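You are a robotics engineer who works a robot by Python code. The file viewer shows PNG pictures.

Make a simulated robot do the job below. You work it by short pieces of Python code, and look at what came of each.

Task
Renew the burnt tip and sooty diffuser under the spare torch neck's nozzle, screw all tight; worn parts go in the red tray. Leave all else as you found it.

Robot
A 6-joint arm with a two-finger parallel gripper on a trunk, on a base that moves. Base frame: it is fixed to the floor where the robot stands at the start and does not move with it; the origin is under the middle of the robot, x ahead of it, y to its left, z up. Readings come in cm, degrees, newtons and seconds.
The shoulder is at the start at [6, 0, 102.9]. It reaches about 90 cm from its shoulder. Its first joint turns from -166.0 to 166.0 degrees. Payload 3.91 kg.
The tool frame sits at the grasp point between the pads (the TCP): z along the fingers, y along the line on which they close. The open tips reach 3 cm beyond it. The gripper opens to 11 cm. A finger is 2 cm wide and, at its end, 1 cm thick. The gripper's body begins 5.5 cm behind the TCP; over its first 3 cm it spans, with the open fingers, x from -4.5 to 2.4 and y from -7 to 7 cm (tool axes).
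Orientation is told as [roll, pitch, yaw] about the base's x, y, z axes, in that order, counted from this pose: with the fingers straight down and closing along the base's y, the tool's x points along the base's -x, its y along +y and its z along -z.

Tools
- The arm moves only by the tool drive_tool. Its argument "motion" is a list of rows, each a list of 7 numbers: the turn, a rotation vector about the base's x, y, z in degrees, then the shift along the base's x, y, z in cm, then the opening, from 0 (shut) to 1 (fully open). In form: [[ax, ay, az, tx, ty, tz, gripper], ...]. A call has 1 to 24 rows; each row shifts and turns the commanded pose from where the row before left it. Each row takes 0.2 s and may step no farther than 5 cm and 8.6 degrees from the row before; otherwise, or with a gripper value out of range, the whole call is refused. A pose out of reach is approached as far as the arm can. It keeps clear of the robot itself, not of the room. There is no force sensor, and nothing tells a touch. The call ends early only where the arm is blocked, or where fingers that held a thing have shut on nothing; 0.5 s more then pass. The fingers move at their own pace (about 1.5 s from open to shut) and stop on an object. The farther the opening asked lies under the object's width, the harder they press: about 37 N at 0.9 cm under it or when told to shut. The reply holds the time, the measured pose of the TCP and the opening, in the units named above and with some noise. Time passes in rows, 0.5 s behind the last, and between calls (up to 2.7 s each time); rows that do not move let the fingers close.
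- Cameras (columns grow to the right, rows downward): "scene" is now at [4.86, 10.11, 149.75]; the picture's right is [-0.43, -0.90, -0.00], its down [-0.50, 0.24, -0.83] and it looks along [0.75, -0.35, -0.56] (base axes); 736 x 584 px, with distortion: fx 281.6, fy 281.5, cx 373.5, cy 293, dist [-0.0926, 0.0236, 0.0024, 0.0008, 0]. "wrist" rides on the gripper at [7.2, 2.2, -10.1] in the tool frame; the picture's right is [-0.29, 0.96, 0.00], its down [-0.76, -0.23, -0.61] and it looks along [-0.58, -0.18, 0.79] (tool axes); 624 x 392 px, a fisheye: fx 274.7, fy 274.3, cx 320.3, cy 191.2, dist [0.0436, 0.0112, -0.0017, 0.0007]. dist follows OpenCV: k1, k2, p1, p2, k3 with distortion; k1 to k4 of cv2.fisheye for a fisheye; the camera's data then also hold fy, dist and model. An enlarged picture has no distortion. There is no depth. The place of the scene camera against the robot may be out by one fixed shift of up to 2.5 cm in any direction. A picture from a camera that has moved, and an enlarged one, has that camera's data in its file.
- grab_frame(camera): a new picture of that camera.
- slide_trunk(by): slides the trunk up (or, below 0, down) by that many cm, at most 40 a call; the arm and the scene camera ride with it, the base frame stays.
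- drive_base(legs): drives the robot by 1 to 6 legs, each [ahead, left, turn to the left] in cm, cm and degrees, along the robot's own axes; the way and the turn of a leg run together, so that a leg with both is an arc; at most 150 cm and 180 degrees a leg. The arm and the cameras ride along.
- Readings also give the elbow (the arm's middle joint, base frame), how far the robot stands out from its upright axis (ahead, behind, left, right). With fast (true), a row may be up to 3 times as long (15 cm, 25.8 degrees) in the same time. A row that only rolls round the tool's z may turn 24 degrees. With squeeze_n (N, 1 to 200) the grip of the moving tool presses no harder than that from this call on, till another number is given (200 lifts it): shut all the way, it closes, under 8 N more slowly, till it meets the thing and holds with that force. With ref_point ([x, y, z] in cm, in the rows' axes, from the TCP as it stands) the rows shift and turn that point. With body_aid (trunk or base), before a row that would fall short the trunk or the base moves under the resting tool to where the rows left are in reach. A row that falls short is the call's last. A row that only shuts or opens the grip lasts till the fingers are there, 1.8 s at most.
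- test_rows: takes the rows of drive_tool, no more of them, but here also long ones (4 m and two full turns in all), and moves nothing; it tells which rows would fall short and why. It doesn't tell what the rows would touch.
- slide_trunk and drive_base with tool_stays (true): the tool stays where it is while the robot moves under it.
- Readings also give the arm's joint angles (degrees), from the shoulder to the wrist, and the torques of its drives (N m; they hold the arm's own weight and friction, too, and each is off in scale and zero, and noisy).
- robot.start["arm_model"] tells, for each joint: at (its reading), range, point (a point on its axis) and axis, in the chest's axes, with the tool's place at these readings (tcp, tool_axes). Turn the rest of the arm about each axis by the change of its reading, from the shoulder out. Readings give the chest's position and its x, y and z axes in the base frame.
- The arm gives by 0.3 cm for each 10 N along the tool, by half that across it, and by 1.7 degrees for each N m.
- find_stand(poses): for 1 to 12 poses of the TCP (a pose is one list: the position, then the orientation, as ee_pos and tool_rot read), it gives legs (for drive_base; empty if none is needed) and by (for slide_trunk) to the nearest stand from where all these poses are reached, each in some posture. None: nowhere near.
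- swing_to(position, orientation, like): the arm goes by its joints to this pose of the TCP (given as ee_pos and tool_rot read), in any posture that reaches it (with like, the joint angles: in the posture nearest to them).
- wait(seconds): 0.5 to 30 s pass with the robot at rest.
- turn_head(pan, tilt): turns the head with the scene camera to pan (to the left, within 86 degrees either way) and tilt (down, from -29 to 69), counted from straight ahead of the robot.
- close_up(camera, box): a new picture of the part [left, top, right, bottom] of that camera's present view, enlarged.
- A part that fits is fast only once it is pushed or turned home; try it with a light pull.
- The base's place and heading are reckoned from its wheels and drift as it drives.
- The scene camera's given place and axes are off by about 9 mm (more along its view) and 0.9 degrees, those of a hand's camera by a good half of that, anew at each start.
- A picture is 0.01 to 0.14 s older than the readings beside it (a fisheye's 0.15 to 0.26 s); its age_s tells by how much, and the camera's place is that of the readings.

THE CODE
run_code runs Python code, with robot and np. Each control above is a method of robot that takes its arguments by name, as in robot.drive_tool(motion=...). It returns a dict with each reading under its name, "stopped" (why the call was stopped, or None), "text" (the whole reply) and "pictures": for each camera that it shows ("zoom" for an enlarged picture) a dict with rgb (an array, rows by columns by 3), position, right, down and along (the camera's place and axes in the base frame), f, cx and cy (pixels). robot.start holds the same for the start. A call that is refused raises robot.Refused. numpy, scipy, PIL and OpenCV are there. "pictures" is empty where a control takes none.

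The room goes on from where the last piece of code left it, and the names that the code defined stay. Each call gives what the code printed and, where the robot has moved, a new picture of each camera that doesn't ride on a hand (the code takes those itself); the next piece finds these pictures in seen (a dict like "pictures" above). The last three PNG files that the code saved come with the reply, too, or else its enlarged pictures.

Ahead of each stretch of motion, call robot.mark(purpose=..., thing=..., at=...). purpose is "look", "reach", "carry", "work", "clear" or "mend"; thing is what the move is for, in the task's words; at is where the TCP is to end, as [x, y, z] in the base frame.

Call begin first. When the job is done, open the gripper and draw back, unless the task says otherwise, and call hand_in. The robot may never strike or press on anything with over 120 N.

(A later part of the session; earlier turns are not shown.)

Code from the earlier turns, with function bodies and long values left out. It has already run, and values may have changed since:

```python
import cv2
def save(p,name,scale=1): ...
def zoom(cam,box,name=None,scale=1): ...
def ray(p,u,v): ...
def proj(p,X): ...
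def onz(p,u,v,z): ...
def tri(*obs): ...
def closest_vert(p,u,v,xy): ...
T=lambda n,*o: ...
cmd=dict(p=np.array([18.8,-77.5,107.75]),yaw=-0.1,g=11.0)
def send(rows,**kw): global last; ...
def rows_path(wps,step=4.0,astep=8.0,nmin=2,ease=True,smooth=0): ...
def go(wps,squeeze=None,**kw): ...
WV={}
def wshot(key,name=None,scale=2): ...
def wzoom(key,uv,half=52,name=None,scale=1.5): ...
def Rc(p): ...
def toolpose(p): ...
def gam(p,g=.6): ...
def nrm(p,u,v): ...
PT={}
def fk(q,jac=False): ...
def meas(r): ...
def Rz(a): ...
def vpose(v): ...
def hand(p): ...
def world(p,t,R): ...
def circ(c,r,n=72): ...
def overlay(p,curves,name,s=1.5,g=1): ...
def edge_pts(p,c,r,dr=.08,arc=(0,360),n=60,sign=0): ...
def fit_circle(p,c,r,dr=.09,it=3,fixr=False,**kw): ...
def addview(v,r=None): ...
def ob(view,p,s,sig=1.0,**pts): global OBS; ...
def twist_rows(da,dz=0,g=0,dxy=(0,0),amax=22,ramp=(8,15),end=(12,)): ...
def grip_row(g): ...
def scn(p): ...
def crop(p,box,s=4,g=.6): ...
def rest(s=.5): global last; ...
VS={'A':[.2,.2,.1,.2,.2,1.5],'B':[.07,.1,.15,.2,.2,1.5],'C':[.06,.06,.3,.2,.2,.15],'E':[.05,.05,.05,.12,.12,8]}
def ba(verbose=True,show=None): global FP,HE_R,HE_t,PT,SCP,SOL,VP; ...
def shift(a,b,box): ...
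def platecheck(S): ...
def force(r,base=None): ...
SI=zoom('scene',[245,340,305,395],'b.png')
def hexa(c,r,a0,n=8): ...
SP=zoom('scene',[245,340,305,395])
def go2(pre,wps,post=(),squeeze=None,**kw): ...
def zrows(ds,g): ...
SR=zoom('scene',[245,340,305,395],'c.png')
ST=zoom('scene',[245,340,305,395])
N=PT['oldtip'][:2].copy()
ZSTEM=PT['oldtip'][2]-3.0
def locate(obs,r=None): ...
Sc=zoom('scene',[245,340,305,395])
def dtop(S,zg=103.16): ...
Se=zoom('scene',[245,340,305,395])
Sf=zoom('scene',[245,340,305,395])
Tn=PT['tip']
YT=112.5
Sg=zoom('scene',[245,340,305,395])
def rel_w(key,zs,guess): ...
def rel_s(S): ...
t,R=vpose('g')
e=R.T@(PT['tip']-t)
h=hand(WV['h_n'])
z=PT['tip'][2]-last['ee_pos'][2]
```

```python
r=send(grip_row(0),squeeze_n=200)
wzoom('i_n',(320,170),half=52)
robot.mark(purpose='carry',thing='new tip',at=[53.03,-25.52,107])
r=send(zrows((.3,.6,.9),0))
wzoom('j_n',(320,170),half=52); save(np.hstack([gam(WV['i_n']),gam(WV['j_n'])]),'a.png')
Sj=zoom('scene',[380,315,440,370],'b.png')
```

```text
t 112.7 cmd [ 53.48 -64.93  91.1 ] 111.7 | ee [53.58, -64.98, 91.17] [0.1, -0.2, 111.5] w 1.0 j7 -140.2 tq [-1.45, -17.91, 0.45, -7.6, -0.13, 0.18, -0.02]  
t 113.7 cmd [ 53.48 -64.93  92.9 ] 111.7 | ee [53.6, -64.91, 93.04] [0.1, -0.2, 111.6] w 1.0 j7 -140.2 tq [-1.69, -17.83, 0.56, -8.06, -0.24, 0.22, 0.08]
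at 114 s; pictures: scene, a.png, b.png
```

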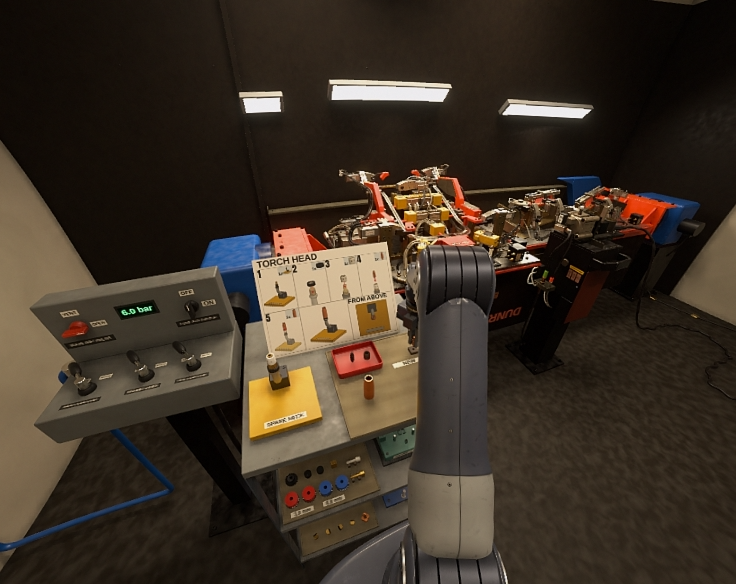

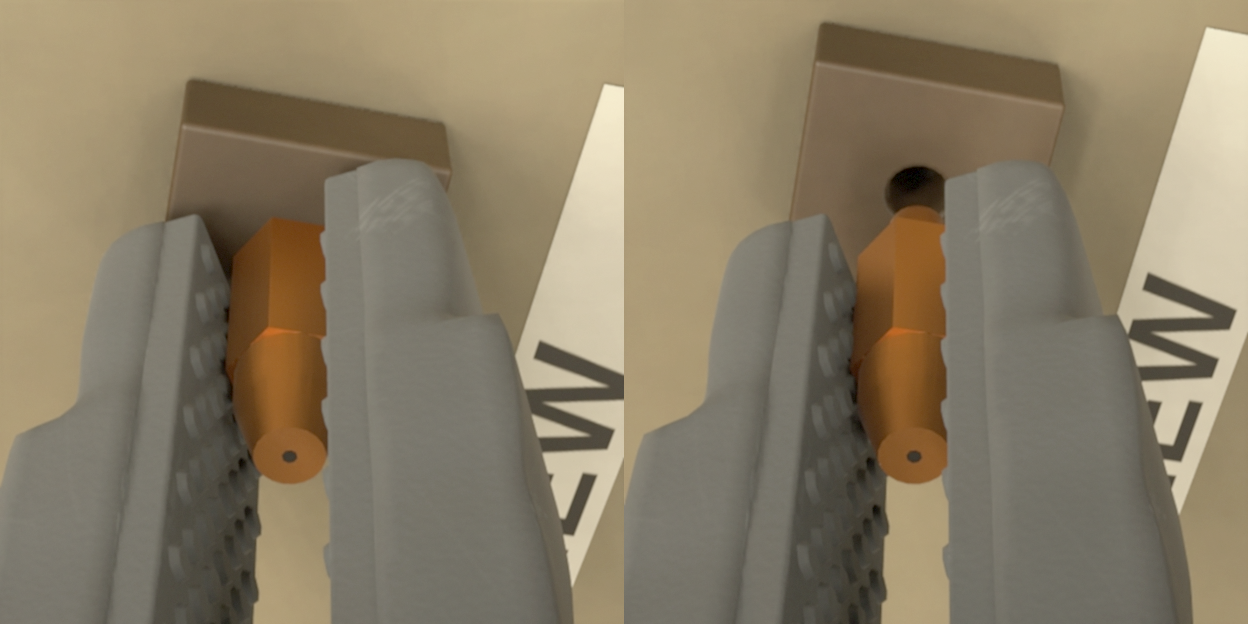

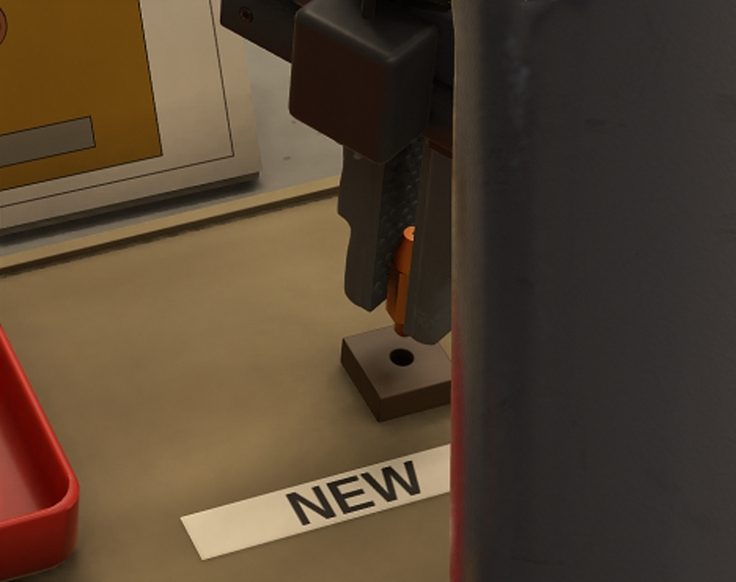

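```python
r=go2([],[(53.48,-63.5,99,115,0),(53.3,-46,109.5,153,0),(53.05,-27,111.5,181,0),(53.05,-25.52,110.5,184,0),(53.05,-25.52,108.8,184,0)],post=zrows((-.4,-.2),0),smooth=2,step=4)
rest()
wzoom('k_n',(320,150),half=52,name='a.png'); wzoom('k_b',(305,52),half=52,name='c.png'); Sk=zoom('scene',[245,330,305,385]); save(crop(Sk,(200,60,420,340),4),'b.png')
```

```text
t 117.9 cmd [ 53.05 -25.52 108.2 ] 184.0 | ee [53.08, -25.51, 108.31] [0.0, 0.1, -175.9] w 1.0 j7 -168.1 tq [-1.18, -14.93, 0.4, -8.24, -0.04, 0.08, -0.01]  
t 118.4 | ee [53.08, -25.5, 108.31] [0.1, 0.1, -175.9] w 1.0 q [-16.3, 30.3, 0.0, 66.5, -0.1, 83.1, -168.1] tq [-1.24, -14.31, 0.02, -8.67, -0.15, 0.07, 0.06]
at 118 s; pictures: scene, a.png, c.png, b.png
```

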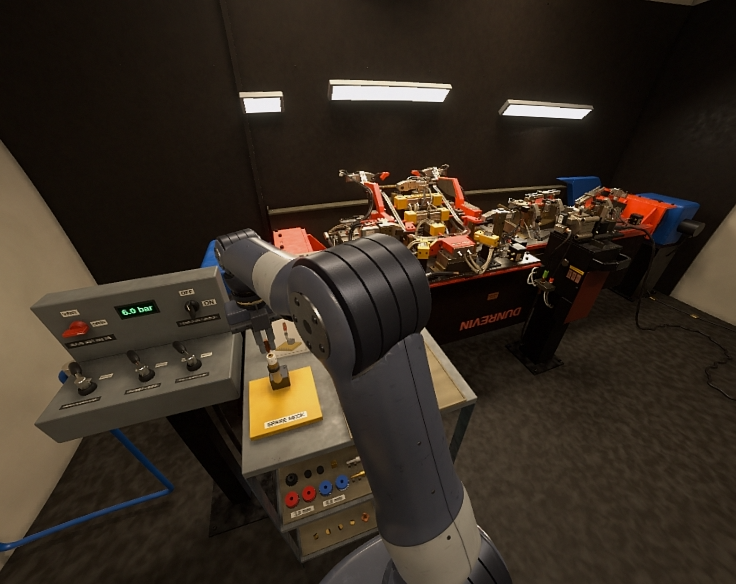

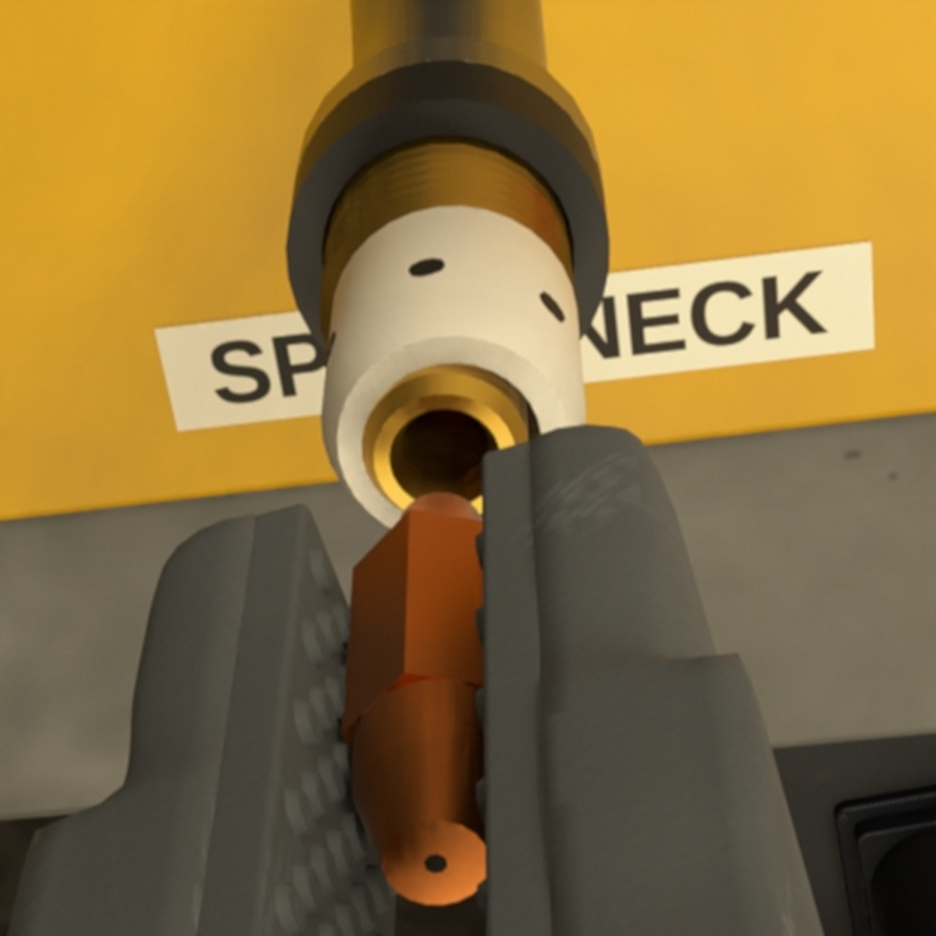

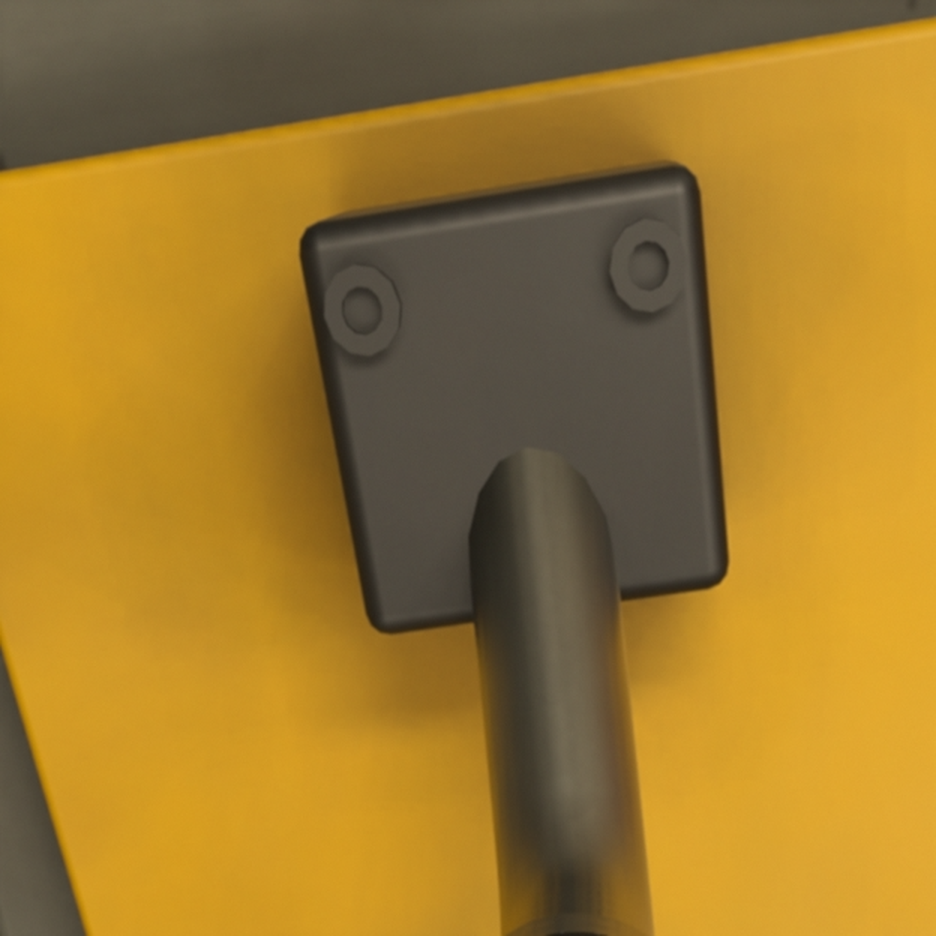

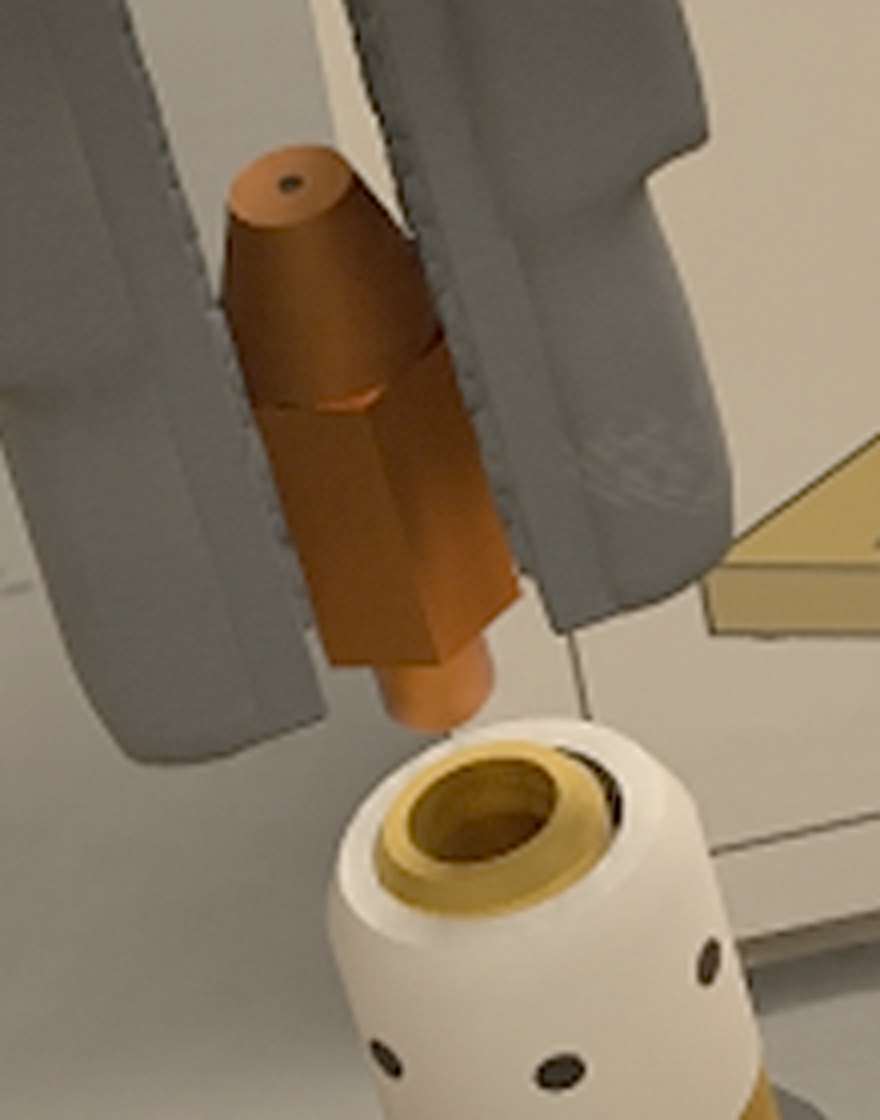

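```python
N=PT['oldtip'][:2].copy(); ZSTEM=PT['oldtip'][2]-3.0
h=hand(WV['k_n']); c=onz(h,443/1.5,456/1.5,-4.85); cb=fit_circle(h,c,.393,dr=.06,sign=1,arc=(120,320)); print(cb)
t,R=locate([(WV['k_b'],1.5,'scrL',(362,311)),(WV['k_b'],1.5,'scrR',(648,266)),(WV['k_n'],1.5,'sFL',(154,328)),(WV['k_n'],1.5,'sNL',(178,431)),(WV['k_n'],1.5,'sFR',(871,241)),(WV['k_n'],1.5,'sNR',(874,347)),(WV['k_n'],1,[*N,ZSTEM],proj(h,cb[0])[0])])
W=world(WV['k_n'],t,R); s=scn(Sk); print(t)
sb=fit_circle(s,[*N,ZSTEM],.393,dr=.08,sign=1); print('scene bore',sb)
print('bore',tri((W,*proj(h,cb[0])[0]),(s,*proj(s,sb[0])[0])))
cs=lambda u,v:(200+(u+.5)/4-.5,60+(v+.5)/4-.5)
top,_=tri((W,435.5/1.5,863/1.5),(s,*cs(290,183))); print('top',top,_, R.T@(top-t))
print('hex vertex scene',onz(s,*cs(440,664),top[2]-3),'wrist',onz(W,410/1.5,510/1.5,top[2]-3))
for L in (3.7,3.8,3.9):
    print(L,fit_circle(s,[*top[:2],top[2]-L],.28,dr=.1,arc=(130,240),fixr=True),fit_circle(W,[*top[:2],top[2]-L],.28,dr=.08,arc=(-60,30),fixr=True))
```

```text
(array([-0.059,  0.044, -4.85 ]), np.float64(0.3883720036128911), 0.00034012255680757053)
locate [-0.085  0.037 -0.015  0.022 -0.041  0.03 ] cost 1.2
[ 52.995 -25.463 108.295]
scene bore (array([ 53.022, -25.488, 103.358]), np.float64(0.39309938167299424), 0.003848042076849495)
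bore (array([ 53.024, -25.493, 103.356]), [0.0, 0.0])
top [ 52.971 -25.464 108.   ] [0.01, 0.01] [ 0.026 -0.002 -0.295]
hex vertex scene [ 52.424 -25.513 105.   ] wrist [ 53.561 -25.412 105.   ]
3.7 (array([ 52.957, -25.43 , 104.3  ]), 0.28, 0.007476722828287319) (array([ 53.005, -25.474, 104.3  ]), 0.28, 7.236971938148762e-05)
3.8 (array([ 52.962, -25.287, 104.2  ]), 0.28, 0.019098306802385362) (array([ 52.951, -25.46 , 104.2  ]), 0.28, 3.8341925613749606e-05)
3.9 (array([ 52.976, -25.569, 104.1  ]), 0.28, 0.060126569783600176) (array([ 52.898, -25.447, 104.1  ]), 0.28, 0.0004847442930561441)
at 118 s; pictures: none, as the robot has not moved
```

```python
robot.mark(purpose='work',thing='new tip',at=[53.03,-25.52,106.65])
r=send([[0,0,0,.02,-.01,-.35,0]]+zrows((-.35,-.3,-.25,-.2),0))
Sl=zoom('scene',[245,340,305,395]); wzoom('l_n',(320,170),half=52,name='a.png')
save(np.hstack([crop(SP,(240,30,400,230)),crop(Sl,(240,30,400,230))]),'c.png')
```

```text
t 119.6 cmd [ 53.07 -25.53 106.75] 184.0 | ee [53.1, -25.49, 106.97] [0.0, 0.1, -175.9] w 1.0 j7 -168.2 tq [-1.52, -12.26, 0.52, -7.56, -0.37, -0.05, 0.08]
at 120 s; pictures: scene, a.png, c.png
```

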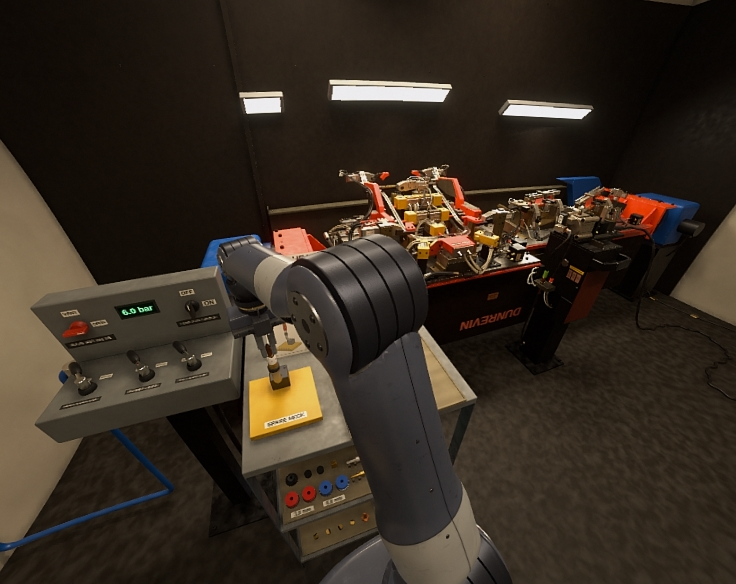

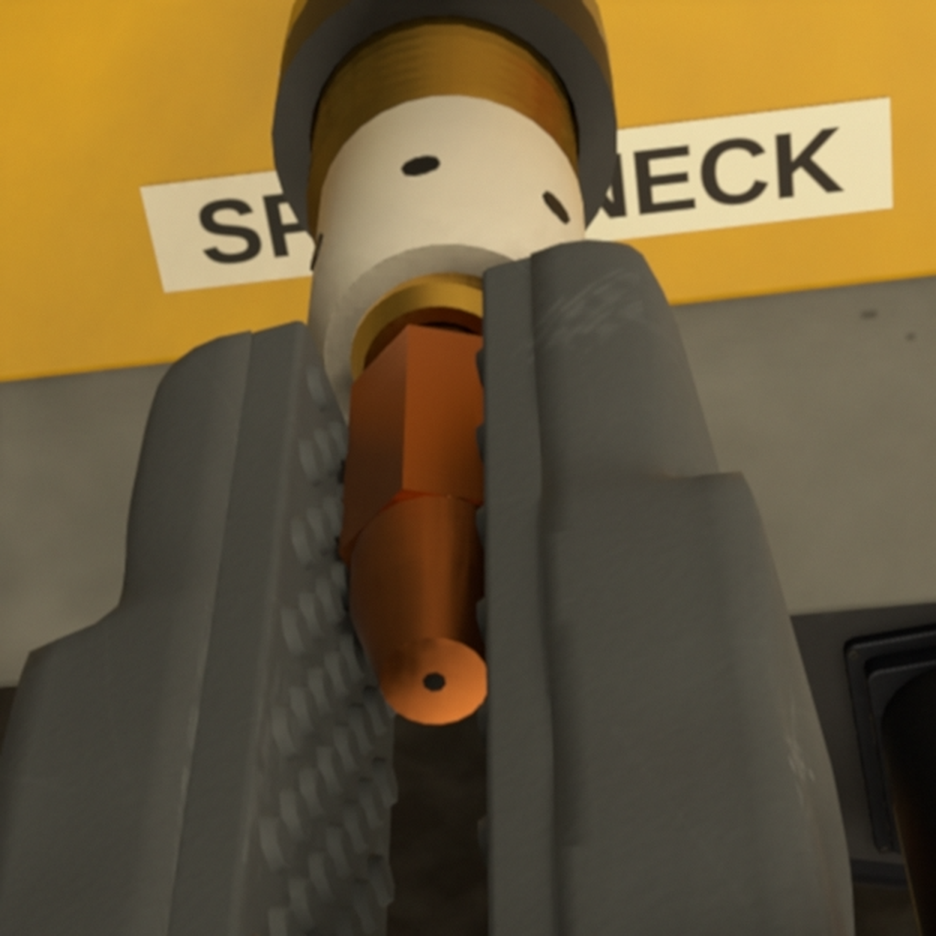

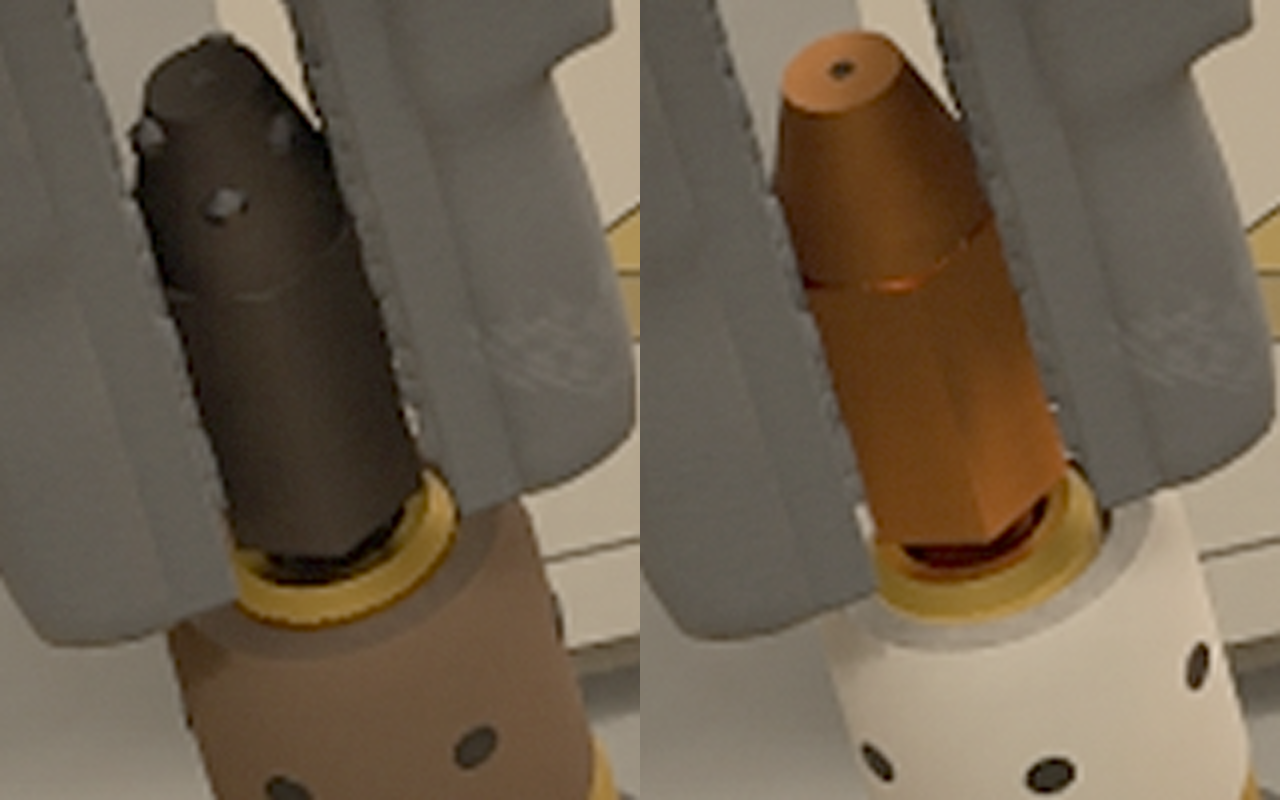

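```python
r=send(twist_rows(-336,-.1,dxy=(-.03,0),amax=22,ramp=(5,10,16)))
Sm=zoom('scene',[245,340,305,395])
r=send(zrows((.25,.25),0))
Sm2=zoom('scene',[245,340,305,395]); wzoom('m_n',(320,170),half=52,name='a.png'); platecheck(Sm2)
save(np.hstack([crop(Sl,(240,30,400,230),3),crop(Sm,(240,30,400,230),3),crop(Sm2,(240,30,400,230),3)]),'c.png')
```

```text
t 123.6 cmd [ 53.04 -25.53 106.65] -152.0 | ee [52.97, -25.55, 106.83] [-0.1, 0.1, -152.0] w 1.0 j7 167.8 tq [-1.18, -12.04, 0.41, -6.94, -0.28, -0.13, 0.03]  
t 124.2 cmd [ 53.04 -25.53 107.15] -152.0 | ee [52.97, -25.54, 106.84] [-0.1, 0.0, -152.0] w 1.0 j7 167.8 tq [-1.29, -16.71, 0.3, -10.86, -0.38, -0.19, 0.08]  
card [ 0.57 -0.45] block [ 0.73 -0.55] plate corner [ 0.26 -0.46]
at 124 s; pictures: scene, a.png, c.png
```

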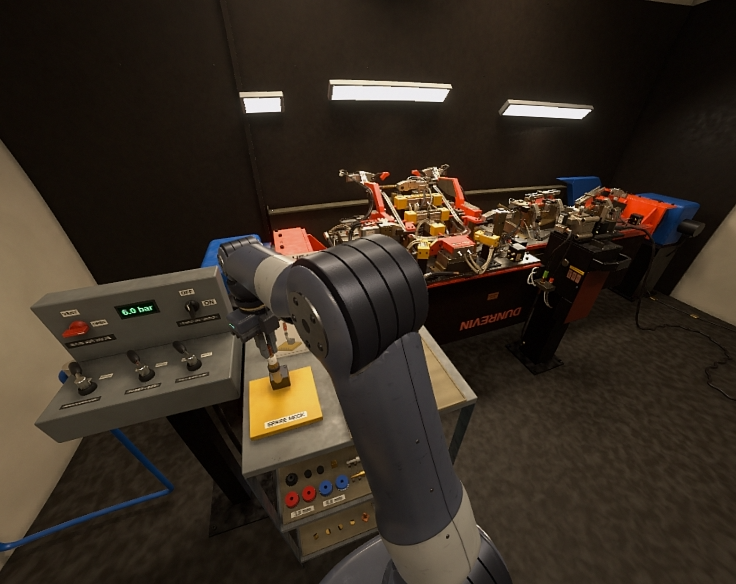

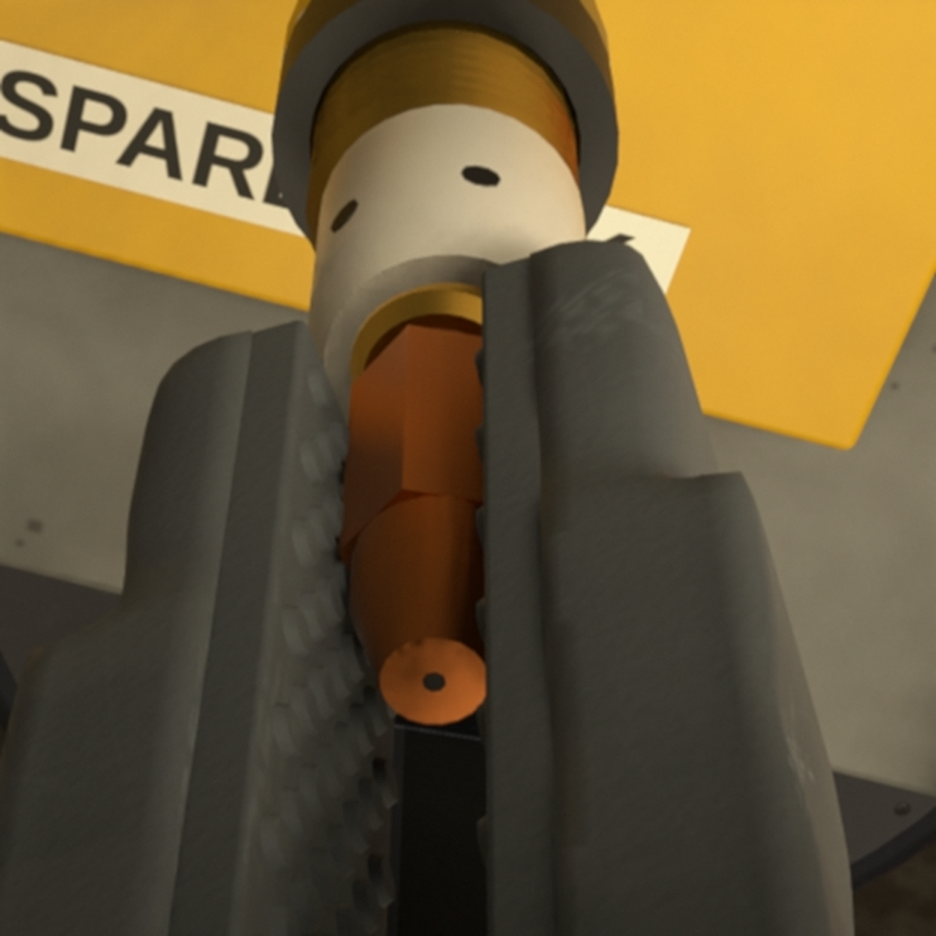

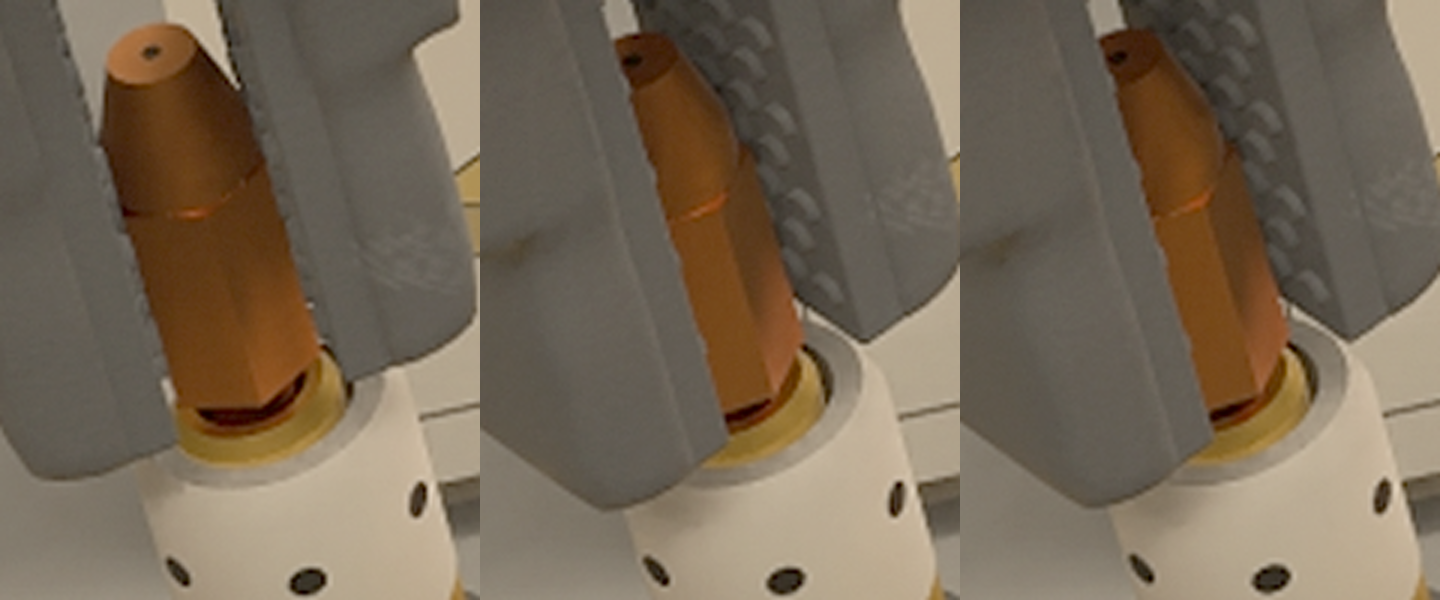

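```python
r=send(grip_row(2.0)+twist_rows(300,-.25,g=2.0,dxy=(-.02,0),amax=24,ramp=(12,)))
r=send(grip_row(0)+twist_rows(-300,-.12,amax=23))
Sn=zoom('scene',[245,340,305,395])
r=send(grip_row(2.0)+twist_rows(300,.02,g=2.0,amax=24,ramp=(12,)))
r=send(grip_row(0)+twist_rows(-270,-.1,amax=23,end=(12,6)))
So=zoom('scene',[245,340,305,395]); wzoom('o_n',(320,170),half=52,name='a.png'); platecheck(So)
save(np.hstack([crop(Sm,(240,30,400,230),3),crop(Sn,(240,30,400,230),3),crop(So,(240,30,400,230),3)]),'c.png')
```

```text
t 127.9 cmd [ 53.02 -25.53 106.9 ] 148.0 | ee [53.05, -25.36, 106.79] [0.3, 0.1, 148.4] w 1.99 j7 -132.4 tq [-1.62, -14.99, 0.36, -8.05, -0.17, 0.02, 0.07]  
t 132.0 cmd [ 53.02 -25.53 106.78] -152.0 | ee [53.09, -25.31, 106.74] [-0.1, 0.2, -152.2] w 0.99 j7 167.8 tq [-0.06, -14.39, 0.54, -8.62, -0.55, 0.4, 0.07]  
t 135.7 cmd [ 53.02 -25.53 106.8 ] 148.0 | ee [53.08, -25.41, 106.81] [-0.1, 0.0, 148.3] w 1.99 j7 -132.5 tq [-2.13, -13.87, 0.5, -8.18, -0.17, 0.23, 0.03]  
t 139.3 cmd [ 53.02 -25.53 106.7 ] -122.0 | ee [53.01, -25.35, 106.74] [-0.1, -0.1, -122.2] w 1.01 j7 137.9 tq [-1.11, -12.45, 0.4, -8.74, -0.23, -0.7, 0.08]  
card [-1.18  0.41] block [-1.28 -0.01] plate corner [-0.79  0.1 ]
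at 139 s; pictures: scene, a.png, c.png
```

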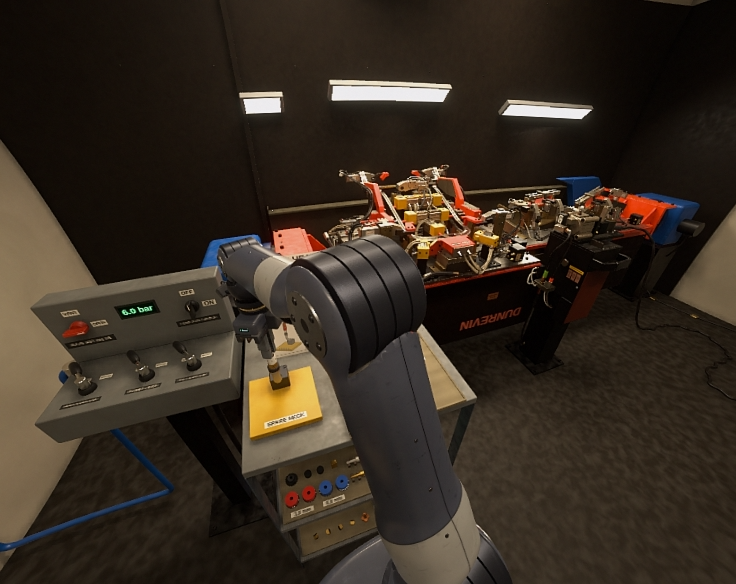

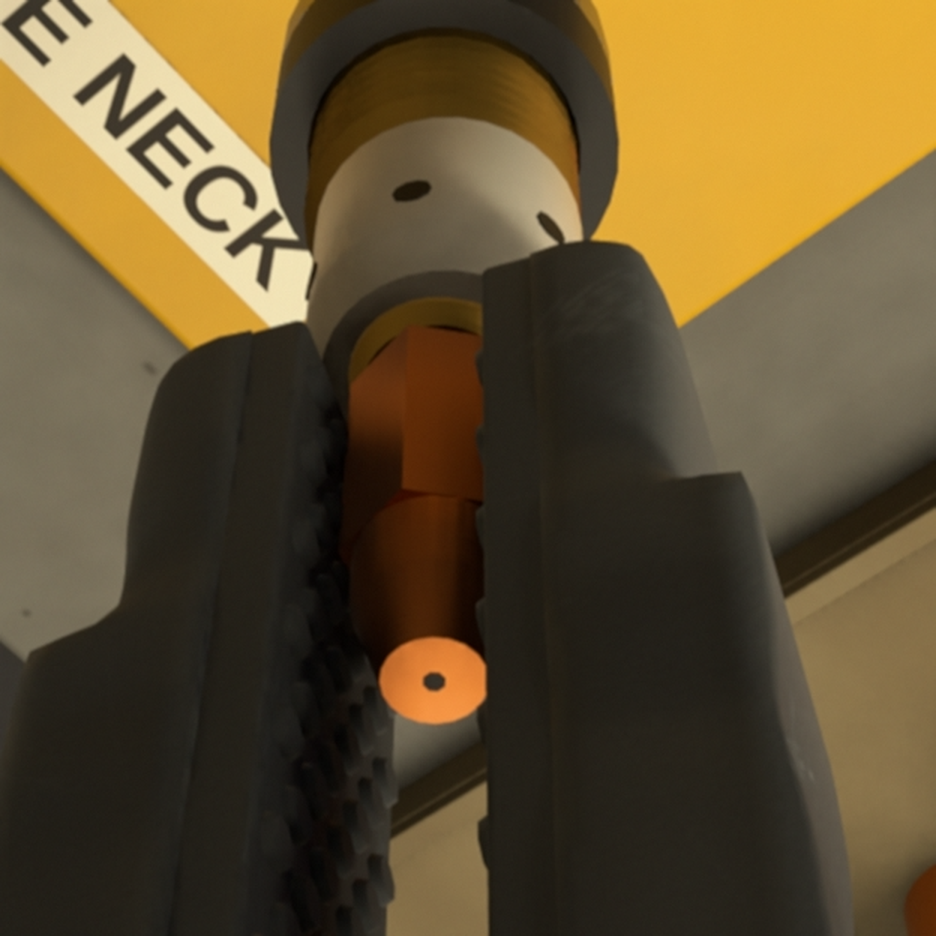

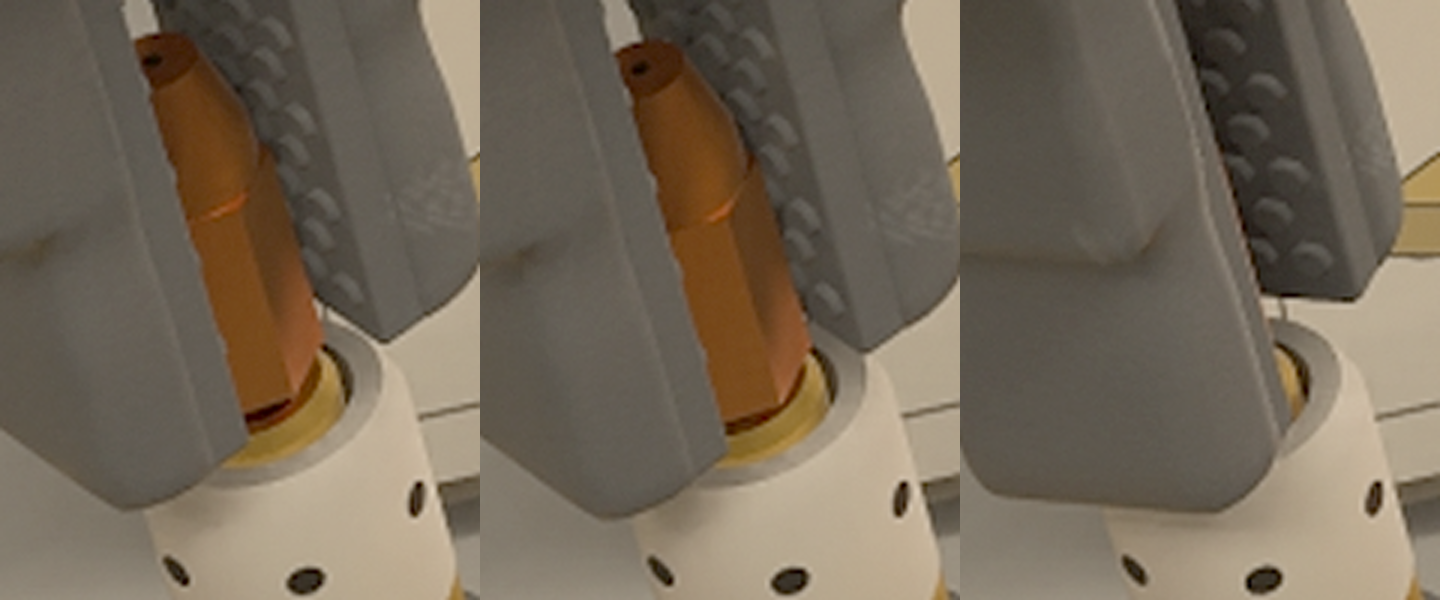

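```python
r=send(grip_row(2.0)+twist_rows(300,0,g=2.0,amax=24,ramp=(12,)))
r=send(grip_row(0))
Sp=zoom('scene',[245,340,305,395]); wzoom('p_n',(320,170),half=52)
def tipshift(S,ref=Sl):
    a=shift(ref,S,(277,40,304,66)); b=shift(ref,S,(300,320,440,370)); return a-b
def dot(S,box=(280,42,302,64),dark=True):
    g=S['rgb'].astype(float).sum(2)[box[1]:box[3],box[0]:box[2]]; g=cv2.GaussianBlur(g,(0,0),1.2)
    d=cv2.GaussianBlur(g,(0,0),3)-g; d=d if dark else -d
    d[:3]=0;d[-3:]=0;d[:,:5]=0;d[:,-5:]=0
    i,j=np.unravel_index(np.argmax(d),d.shape); w=np.clip(d[i-2:i+3,j-2:j+3]-d[i,j]*.3,0,None); yy,xx=np.mgrid[i-2:i+3,j-2:j+3]
    return np.array([(w*xx).sum()/w.sum()+box[0],(w*yy).sum()/w.sum()+box[1]])-shift(SI,S,(450,240,550,480))
print('old seated',dot(SI,(280,50,302,68),False),'start',dot(Sl,(280,39,302,56)),'now',dot(Sp,(280,47,302,64)))
save(np.hstack([crop(SI,(240,30,400,230)),crop(Sp,(240,30,400,230))]),'c.png')
```

```text
t 142.9 cmd [ 53.02 -25.53 106.7 ] 178.0 | ee [53.19, -25.45, 106.69] [0.2, -0.3, 178.0] w 2.03 j7 -162.3 tq [-0.81, -14.28, 0.46, -8.66, -0.14, 0.07, 0.02]  
t 143.7 cmd [ 53.02 -25.53 106.7 ] 178.0 | ee [53.08, -25.44, 106.46] [-0.3, 0.0, 178.0] w 0.99 j7 -162.4 tq [-0.4, -14.59, 0.37, -8.29, -0.62, 0.35, 0.06]  
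old seated [289.975  56.993] start [288.081  47.508] now [291.011  55.999]
at 144 s; pictures: scene, c.png
```

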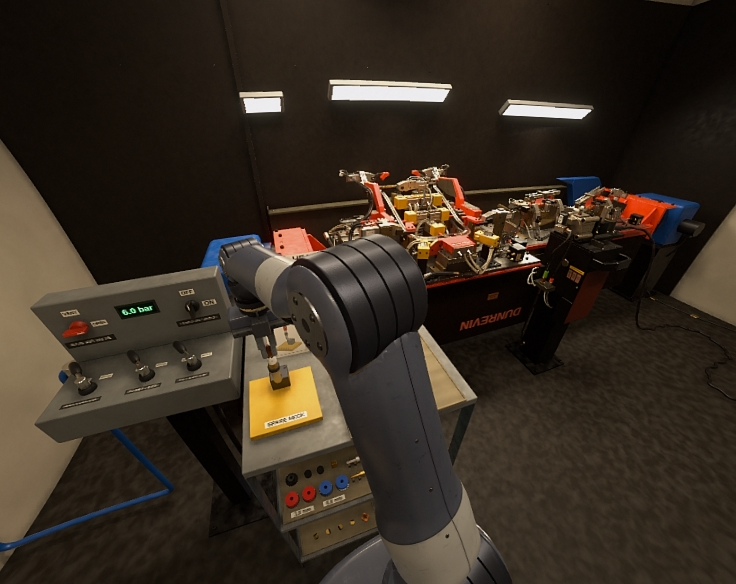

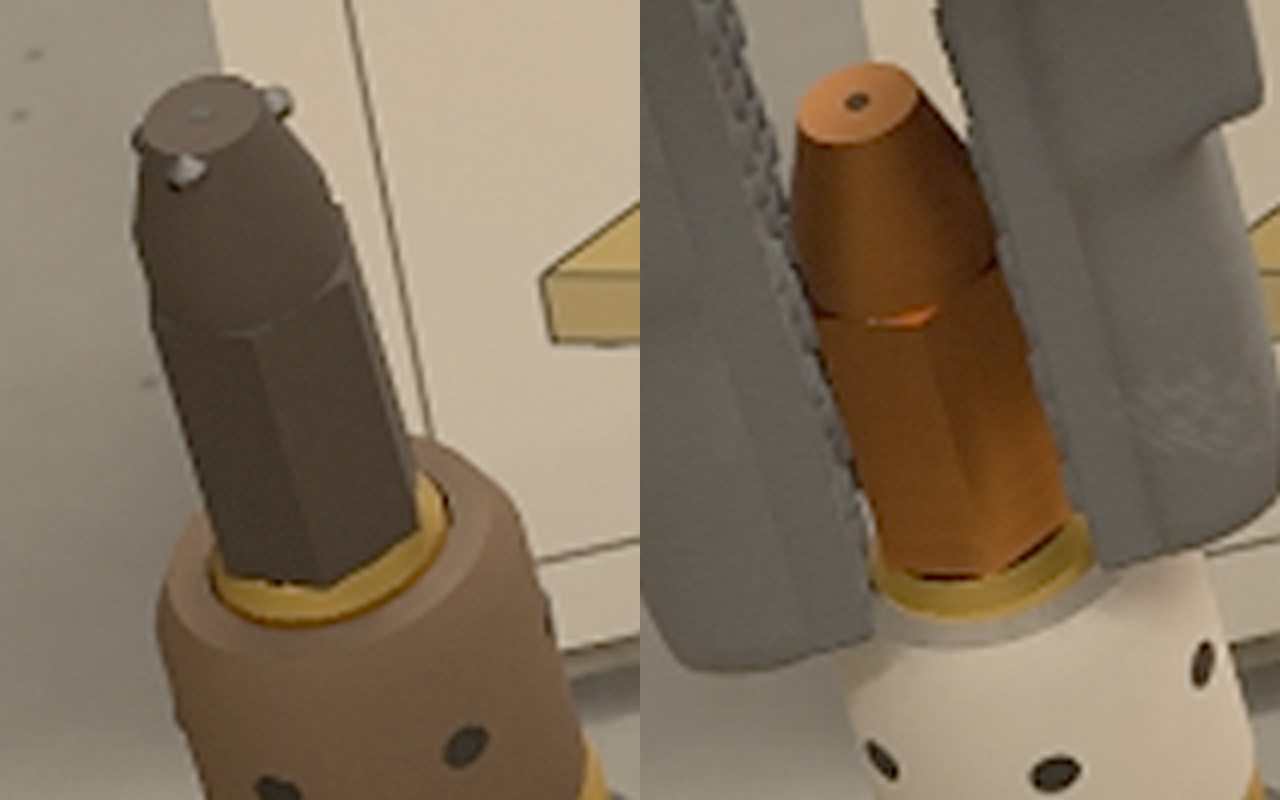

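```python
def lag(r): return (r['tool_rot'][2]-cmd['yaw']+180)%360-180
r=send(twist_rows(-135,-.04,dxy=(0,.03),amax=20,end=(10,6)))
n=0
while not r['stopped'] and r['joint torques'][6]<.19 and r['grip_width']<1.06 and n<10:
    r=send([[0,0,-7,0,0,0,0],[0,0,-6,0,0,0,0]]); n+=1
print('turned',906+178-cmd['yaw'],'lag',lag(r))
wzoom('q_n',(320,170),half=52); save(np.hstack([gam(WV['p_n']),gam(WV['q_n'])]),'a.png')
Sq=zoom('scene',[245,340,305,395]); platecheck(Sq); save(np.hstack([crop(SI,(240,30,400,230)),crop(Sq,(240,30,400,230))]),'c.png')
```

```text
t 145.9 cmd [ 53.02 -25.5  106.66] 43.0 | ee [53.07, -25.44, 106.42] [0.1, 0.0, 43.0] w 0.99 j7 -27.2 tq [-0.23, -13.45, 0.28, -9.19, -0.56, -0.45, 0.03]  
t 146.6 cmd [ 53.02 -25.5  106.66] 30.0 | ee [53.07, -25.44, 106.42] [0.1, -0.1, 29.9] w 0.99 j7 -14.1 tq [-1.05, -13.65, 0.5, -8.09, -0.32, -0.13, 0.07]  
t 147.3 cmd [ 53.02 -25.5  106.66] 17.0 | ee [53.07, -25.43, 106.41] [0.0, 0.0, 17.3] w 0.99 j7 -1.4 tq [-0.95, -14.31, 0.23, -9.07, -0.23, 0.01, 0.1]  
t 148.2 cmd [ 53.02 -25.5  106.66] 4.0 | ee [53.07, -25.43, 106.41] [0.0, 0.1, 4.0] w 0.99 j7 11.9 tq [-1.8, -14.55, 0.53, -9.88, -0.02, -0.43, 0.17]  
t 148.9 cmd [ 53.02 -25.5  106.66] -9.0 | ee [53.1, -25.5, 106.47] [-0.1, 0.1, -8.9] w 0.97 j7 24.8 tq [-0.2, -13.58, 0.27, -9.05, -0.39, -0.22, 0.03]  
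t 149.6 cmd [ 53.02 -25.5  106.66] -22.0 | ee [53.14, -25.54, 106.47] [-0.2, 0.2, -22.0] w 0.88 j7 37.8 tq [-2.6, -15.26, 0.4, -8.92, 0.38, -0.1, 0.14]  
t 150.4 cmd [ 53.02 -25.5  106.66] -35.0 | ee [53.03, -25.55, 106.52] [-0.2, 0.0, -34.8] w 0.95 j7 50.6 tq [-2.99, -15.39, 0.45, -8.83, 0.37, -0.23, 0.32]  
turned 1119.0 lag 0.19999999999998863
card [-1.61  0.73] block [-1.77  0.79] plate corner [-1.89  1.03]
at 150 s; pictures: scene, a.png, c.png
```

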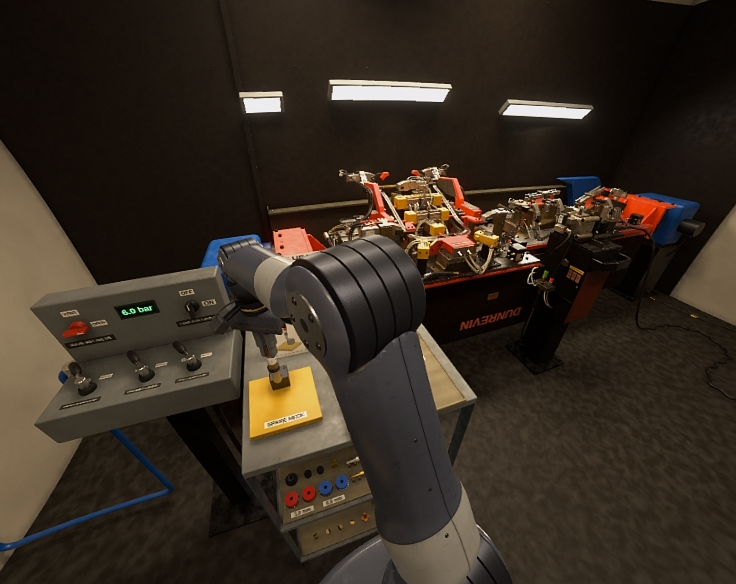

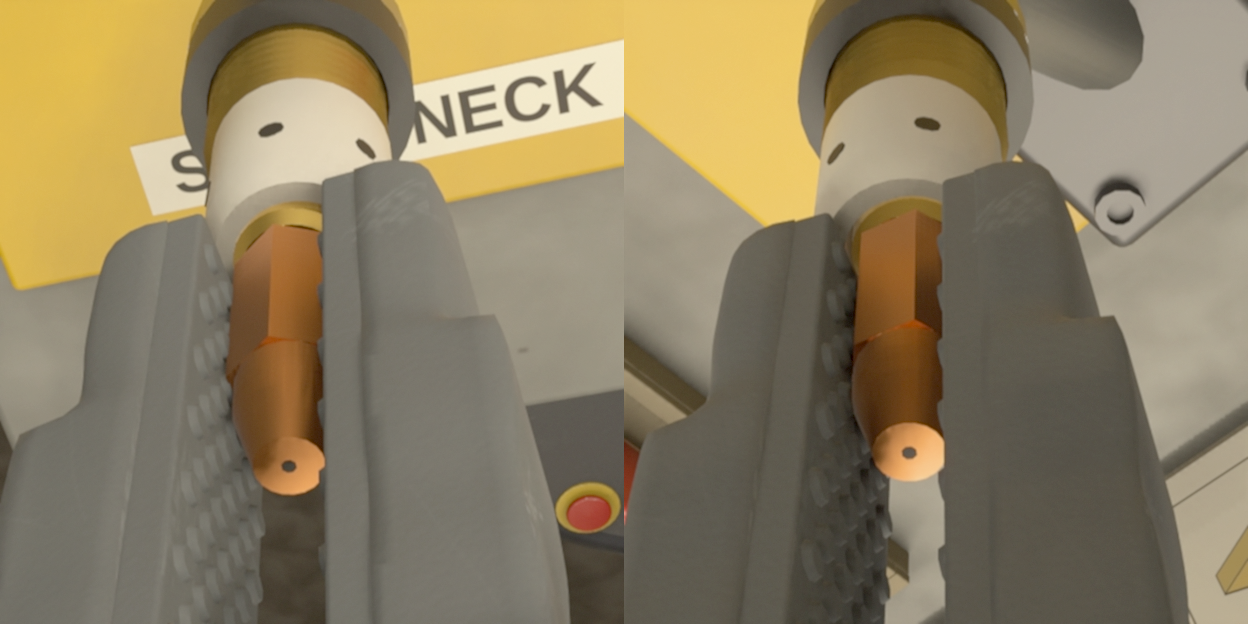

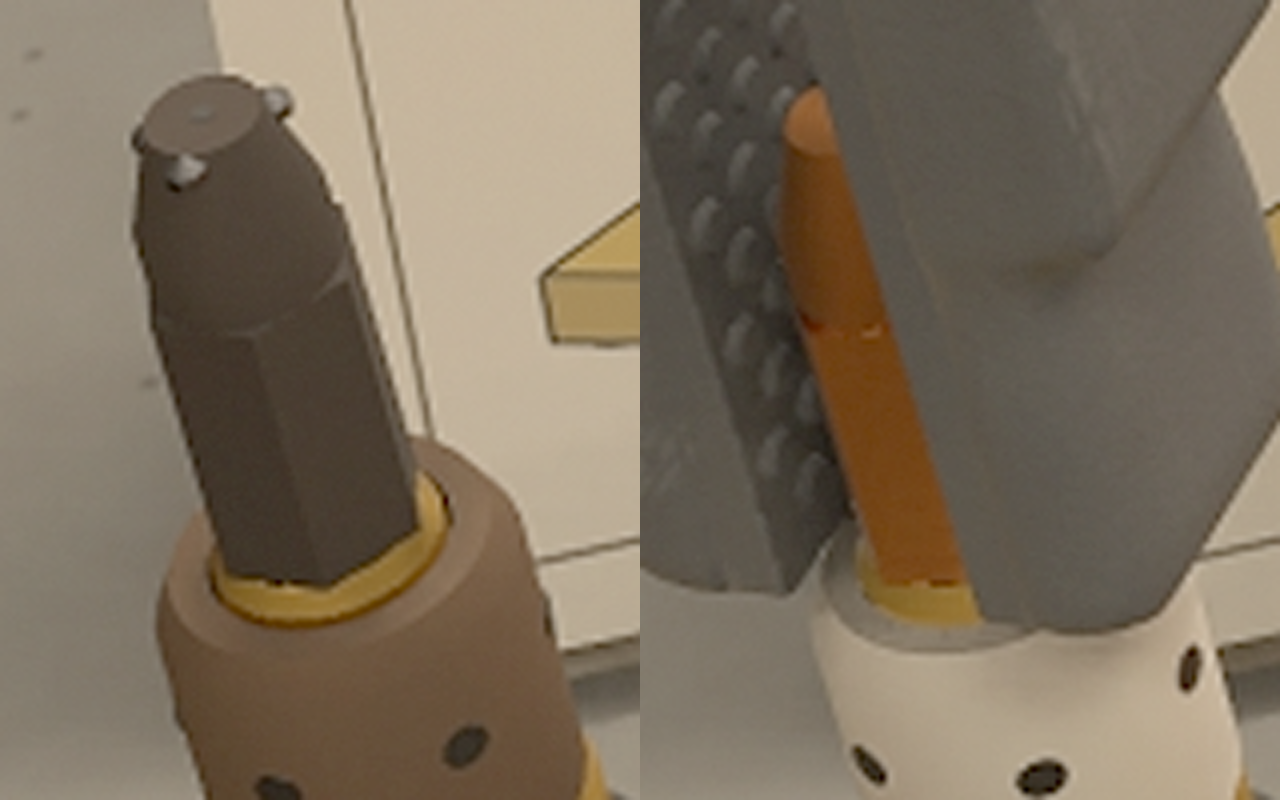

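```python
def hexang(key,top,verts,z):
    h=hand(WV[key]); c=onz(h,*top,z); out=[]
    for uv,dz in verts:
        d=onz(h,*uv,z-dz)[:2]-c[:2]; out.append((round(np.linalg.norm(d),2),round(np.degrees(np.arctan2(d[1],d[0]))%360,1)))
    return c,out
print(hexang('p_n',(289,466),[((274,225),3),((272,335),1.08)],-.1))
print(hexang('q_n',(285,453),[((293,212),3),((291,321),1.08),((240,232),3)],-.16))
save(crop(WV['q_n'],(200,160,380,500),3),'a.png')
```

```text
(array([-0.016,  0.016, -0.1  ]), [(np.float64(0.56), np.float64(180.5)), (np.float64(0.59), np.float64(177.8))])
(array([-0.11 ,  0.011, -0.16 ]), [(np.float64(0.56), np.float64(158.5)), (np.float64(0.58), np.float64(158.6)), (np.float64(0.58), np.float64(216.8))])
at 150 s; pictures: a.png
```

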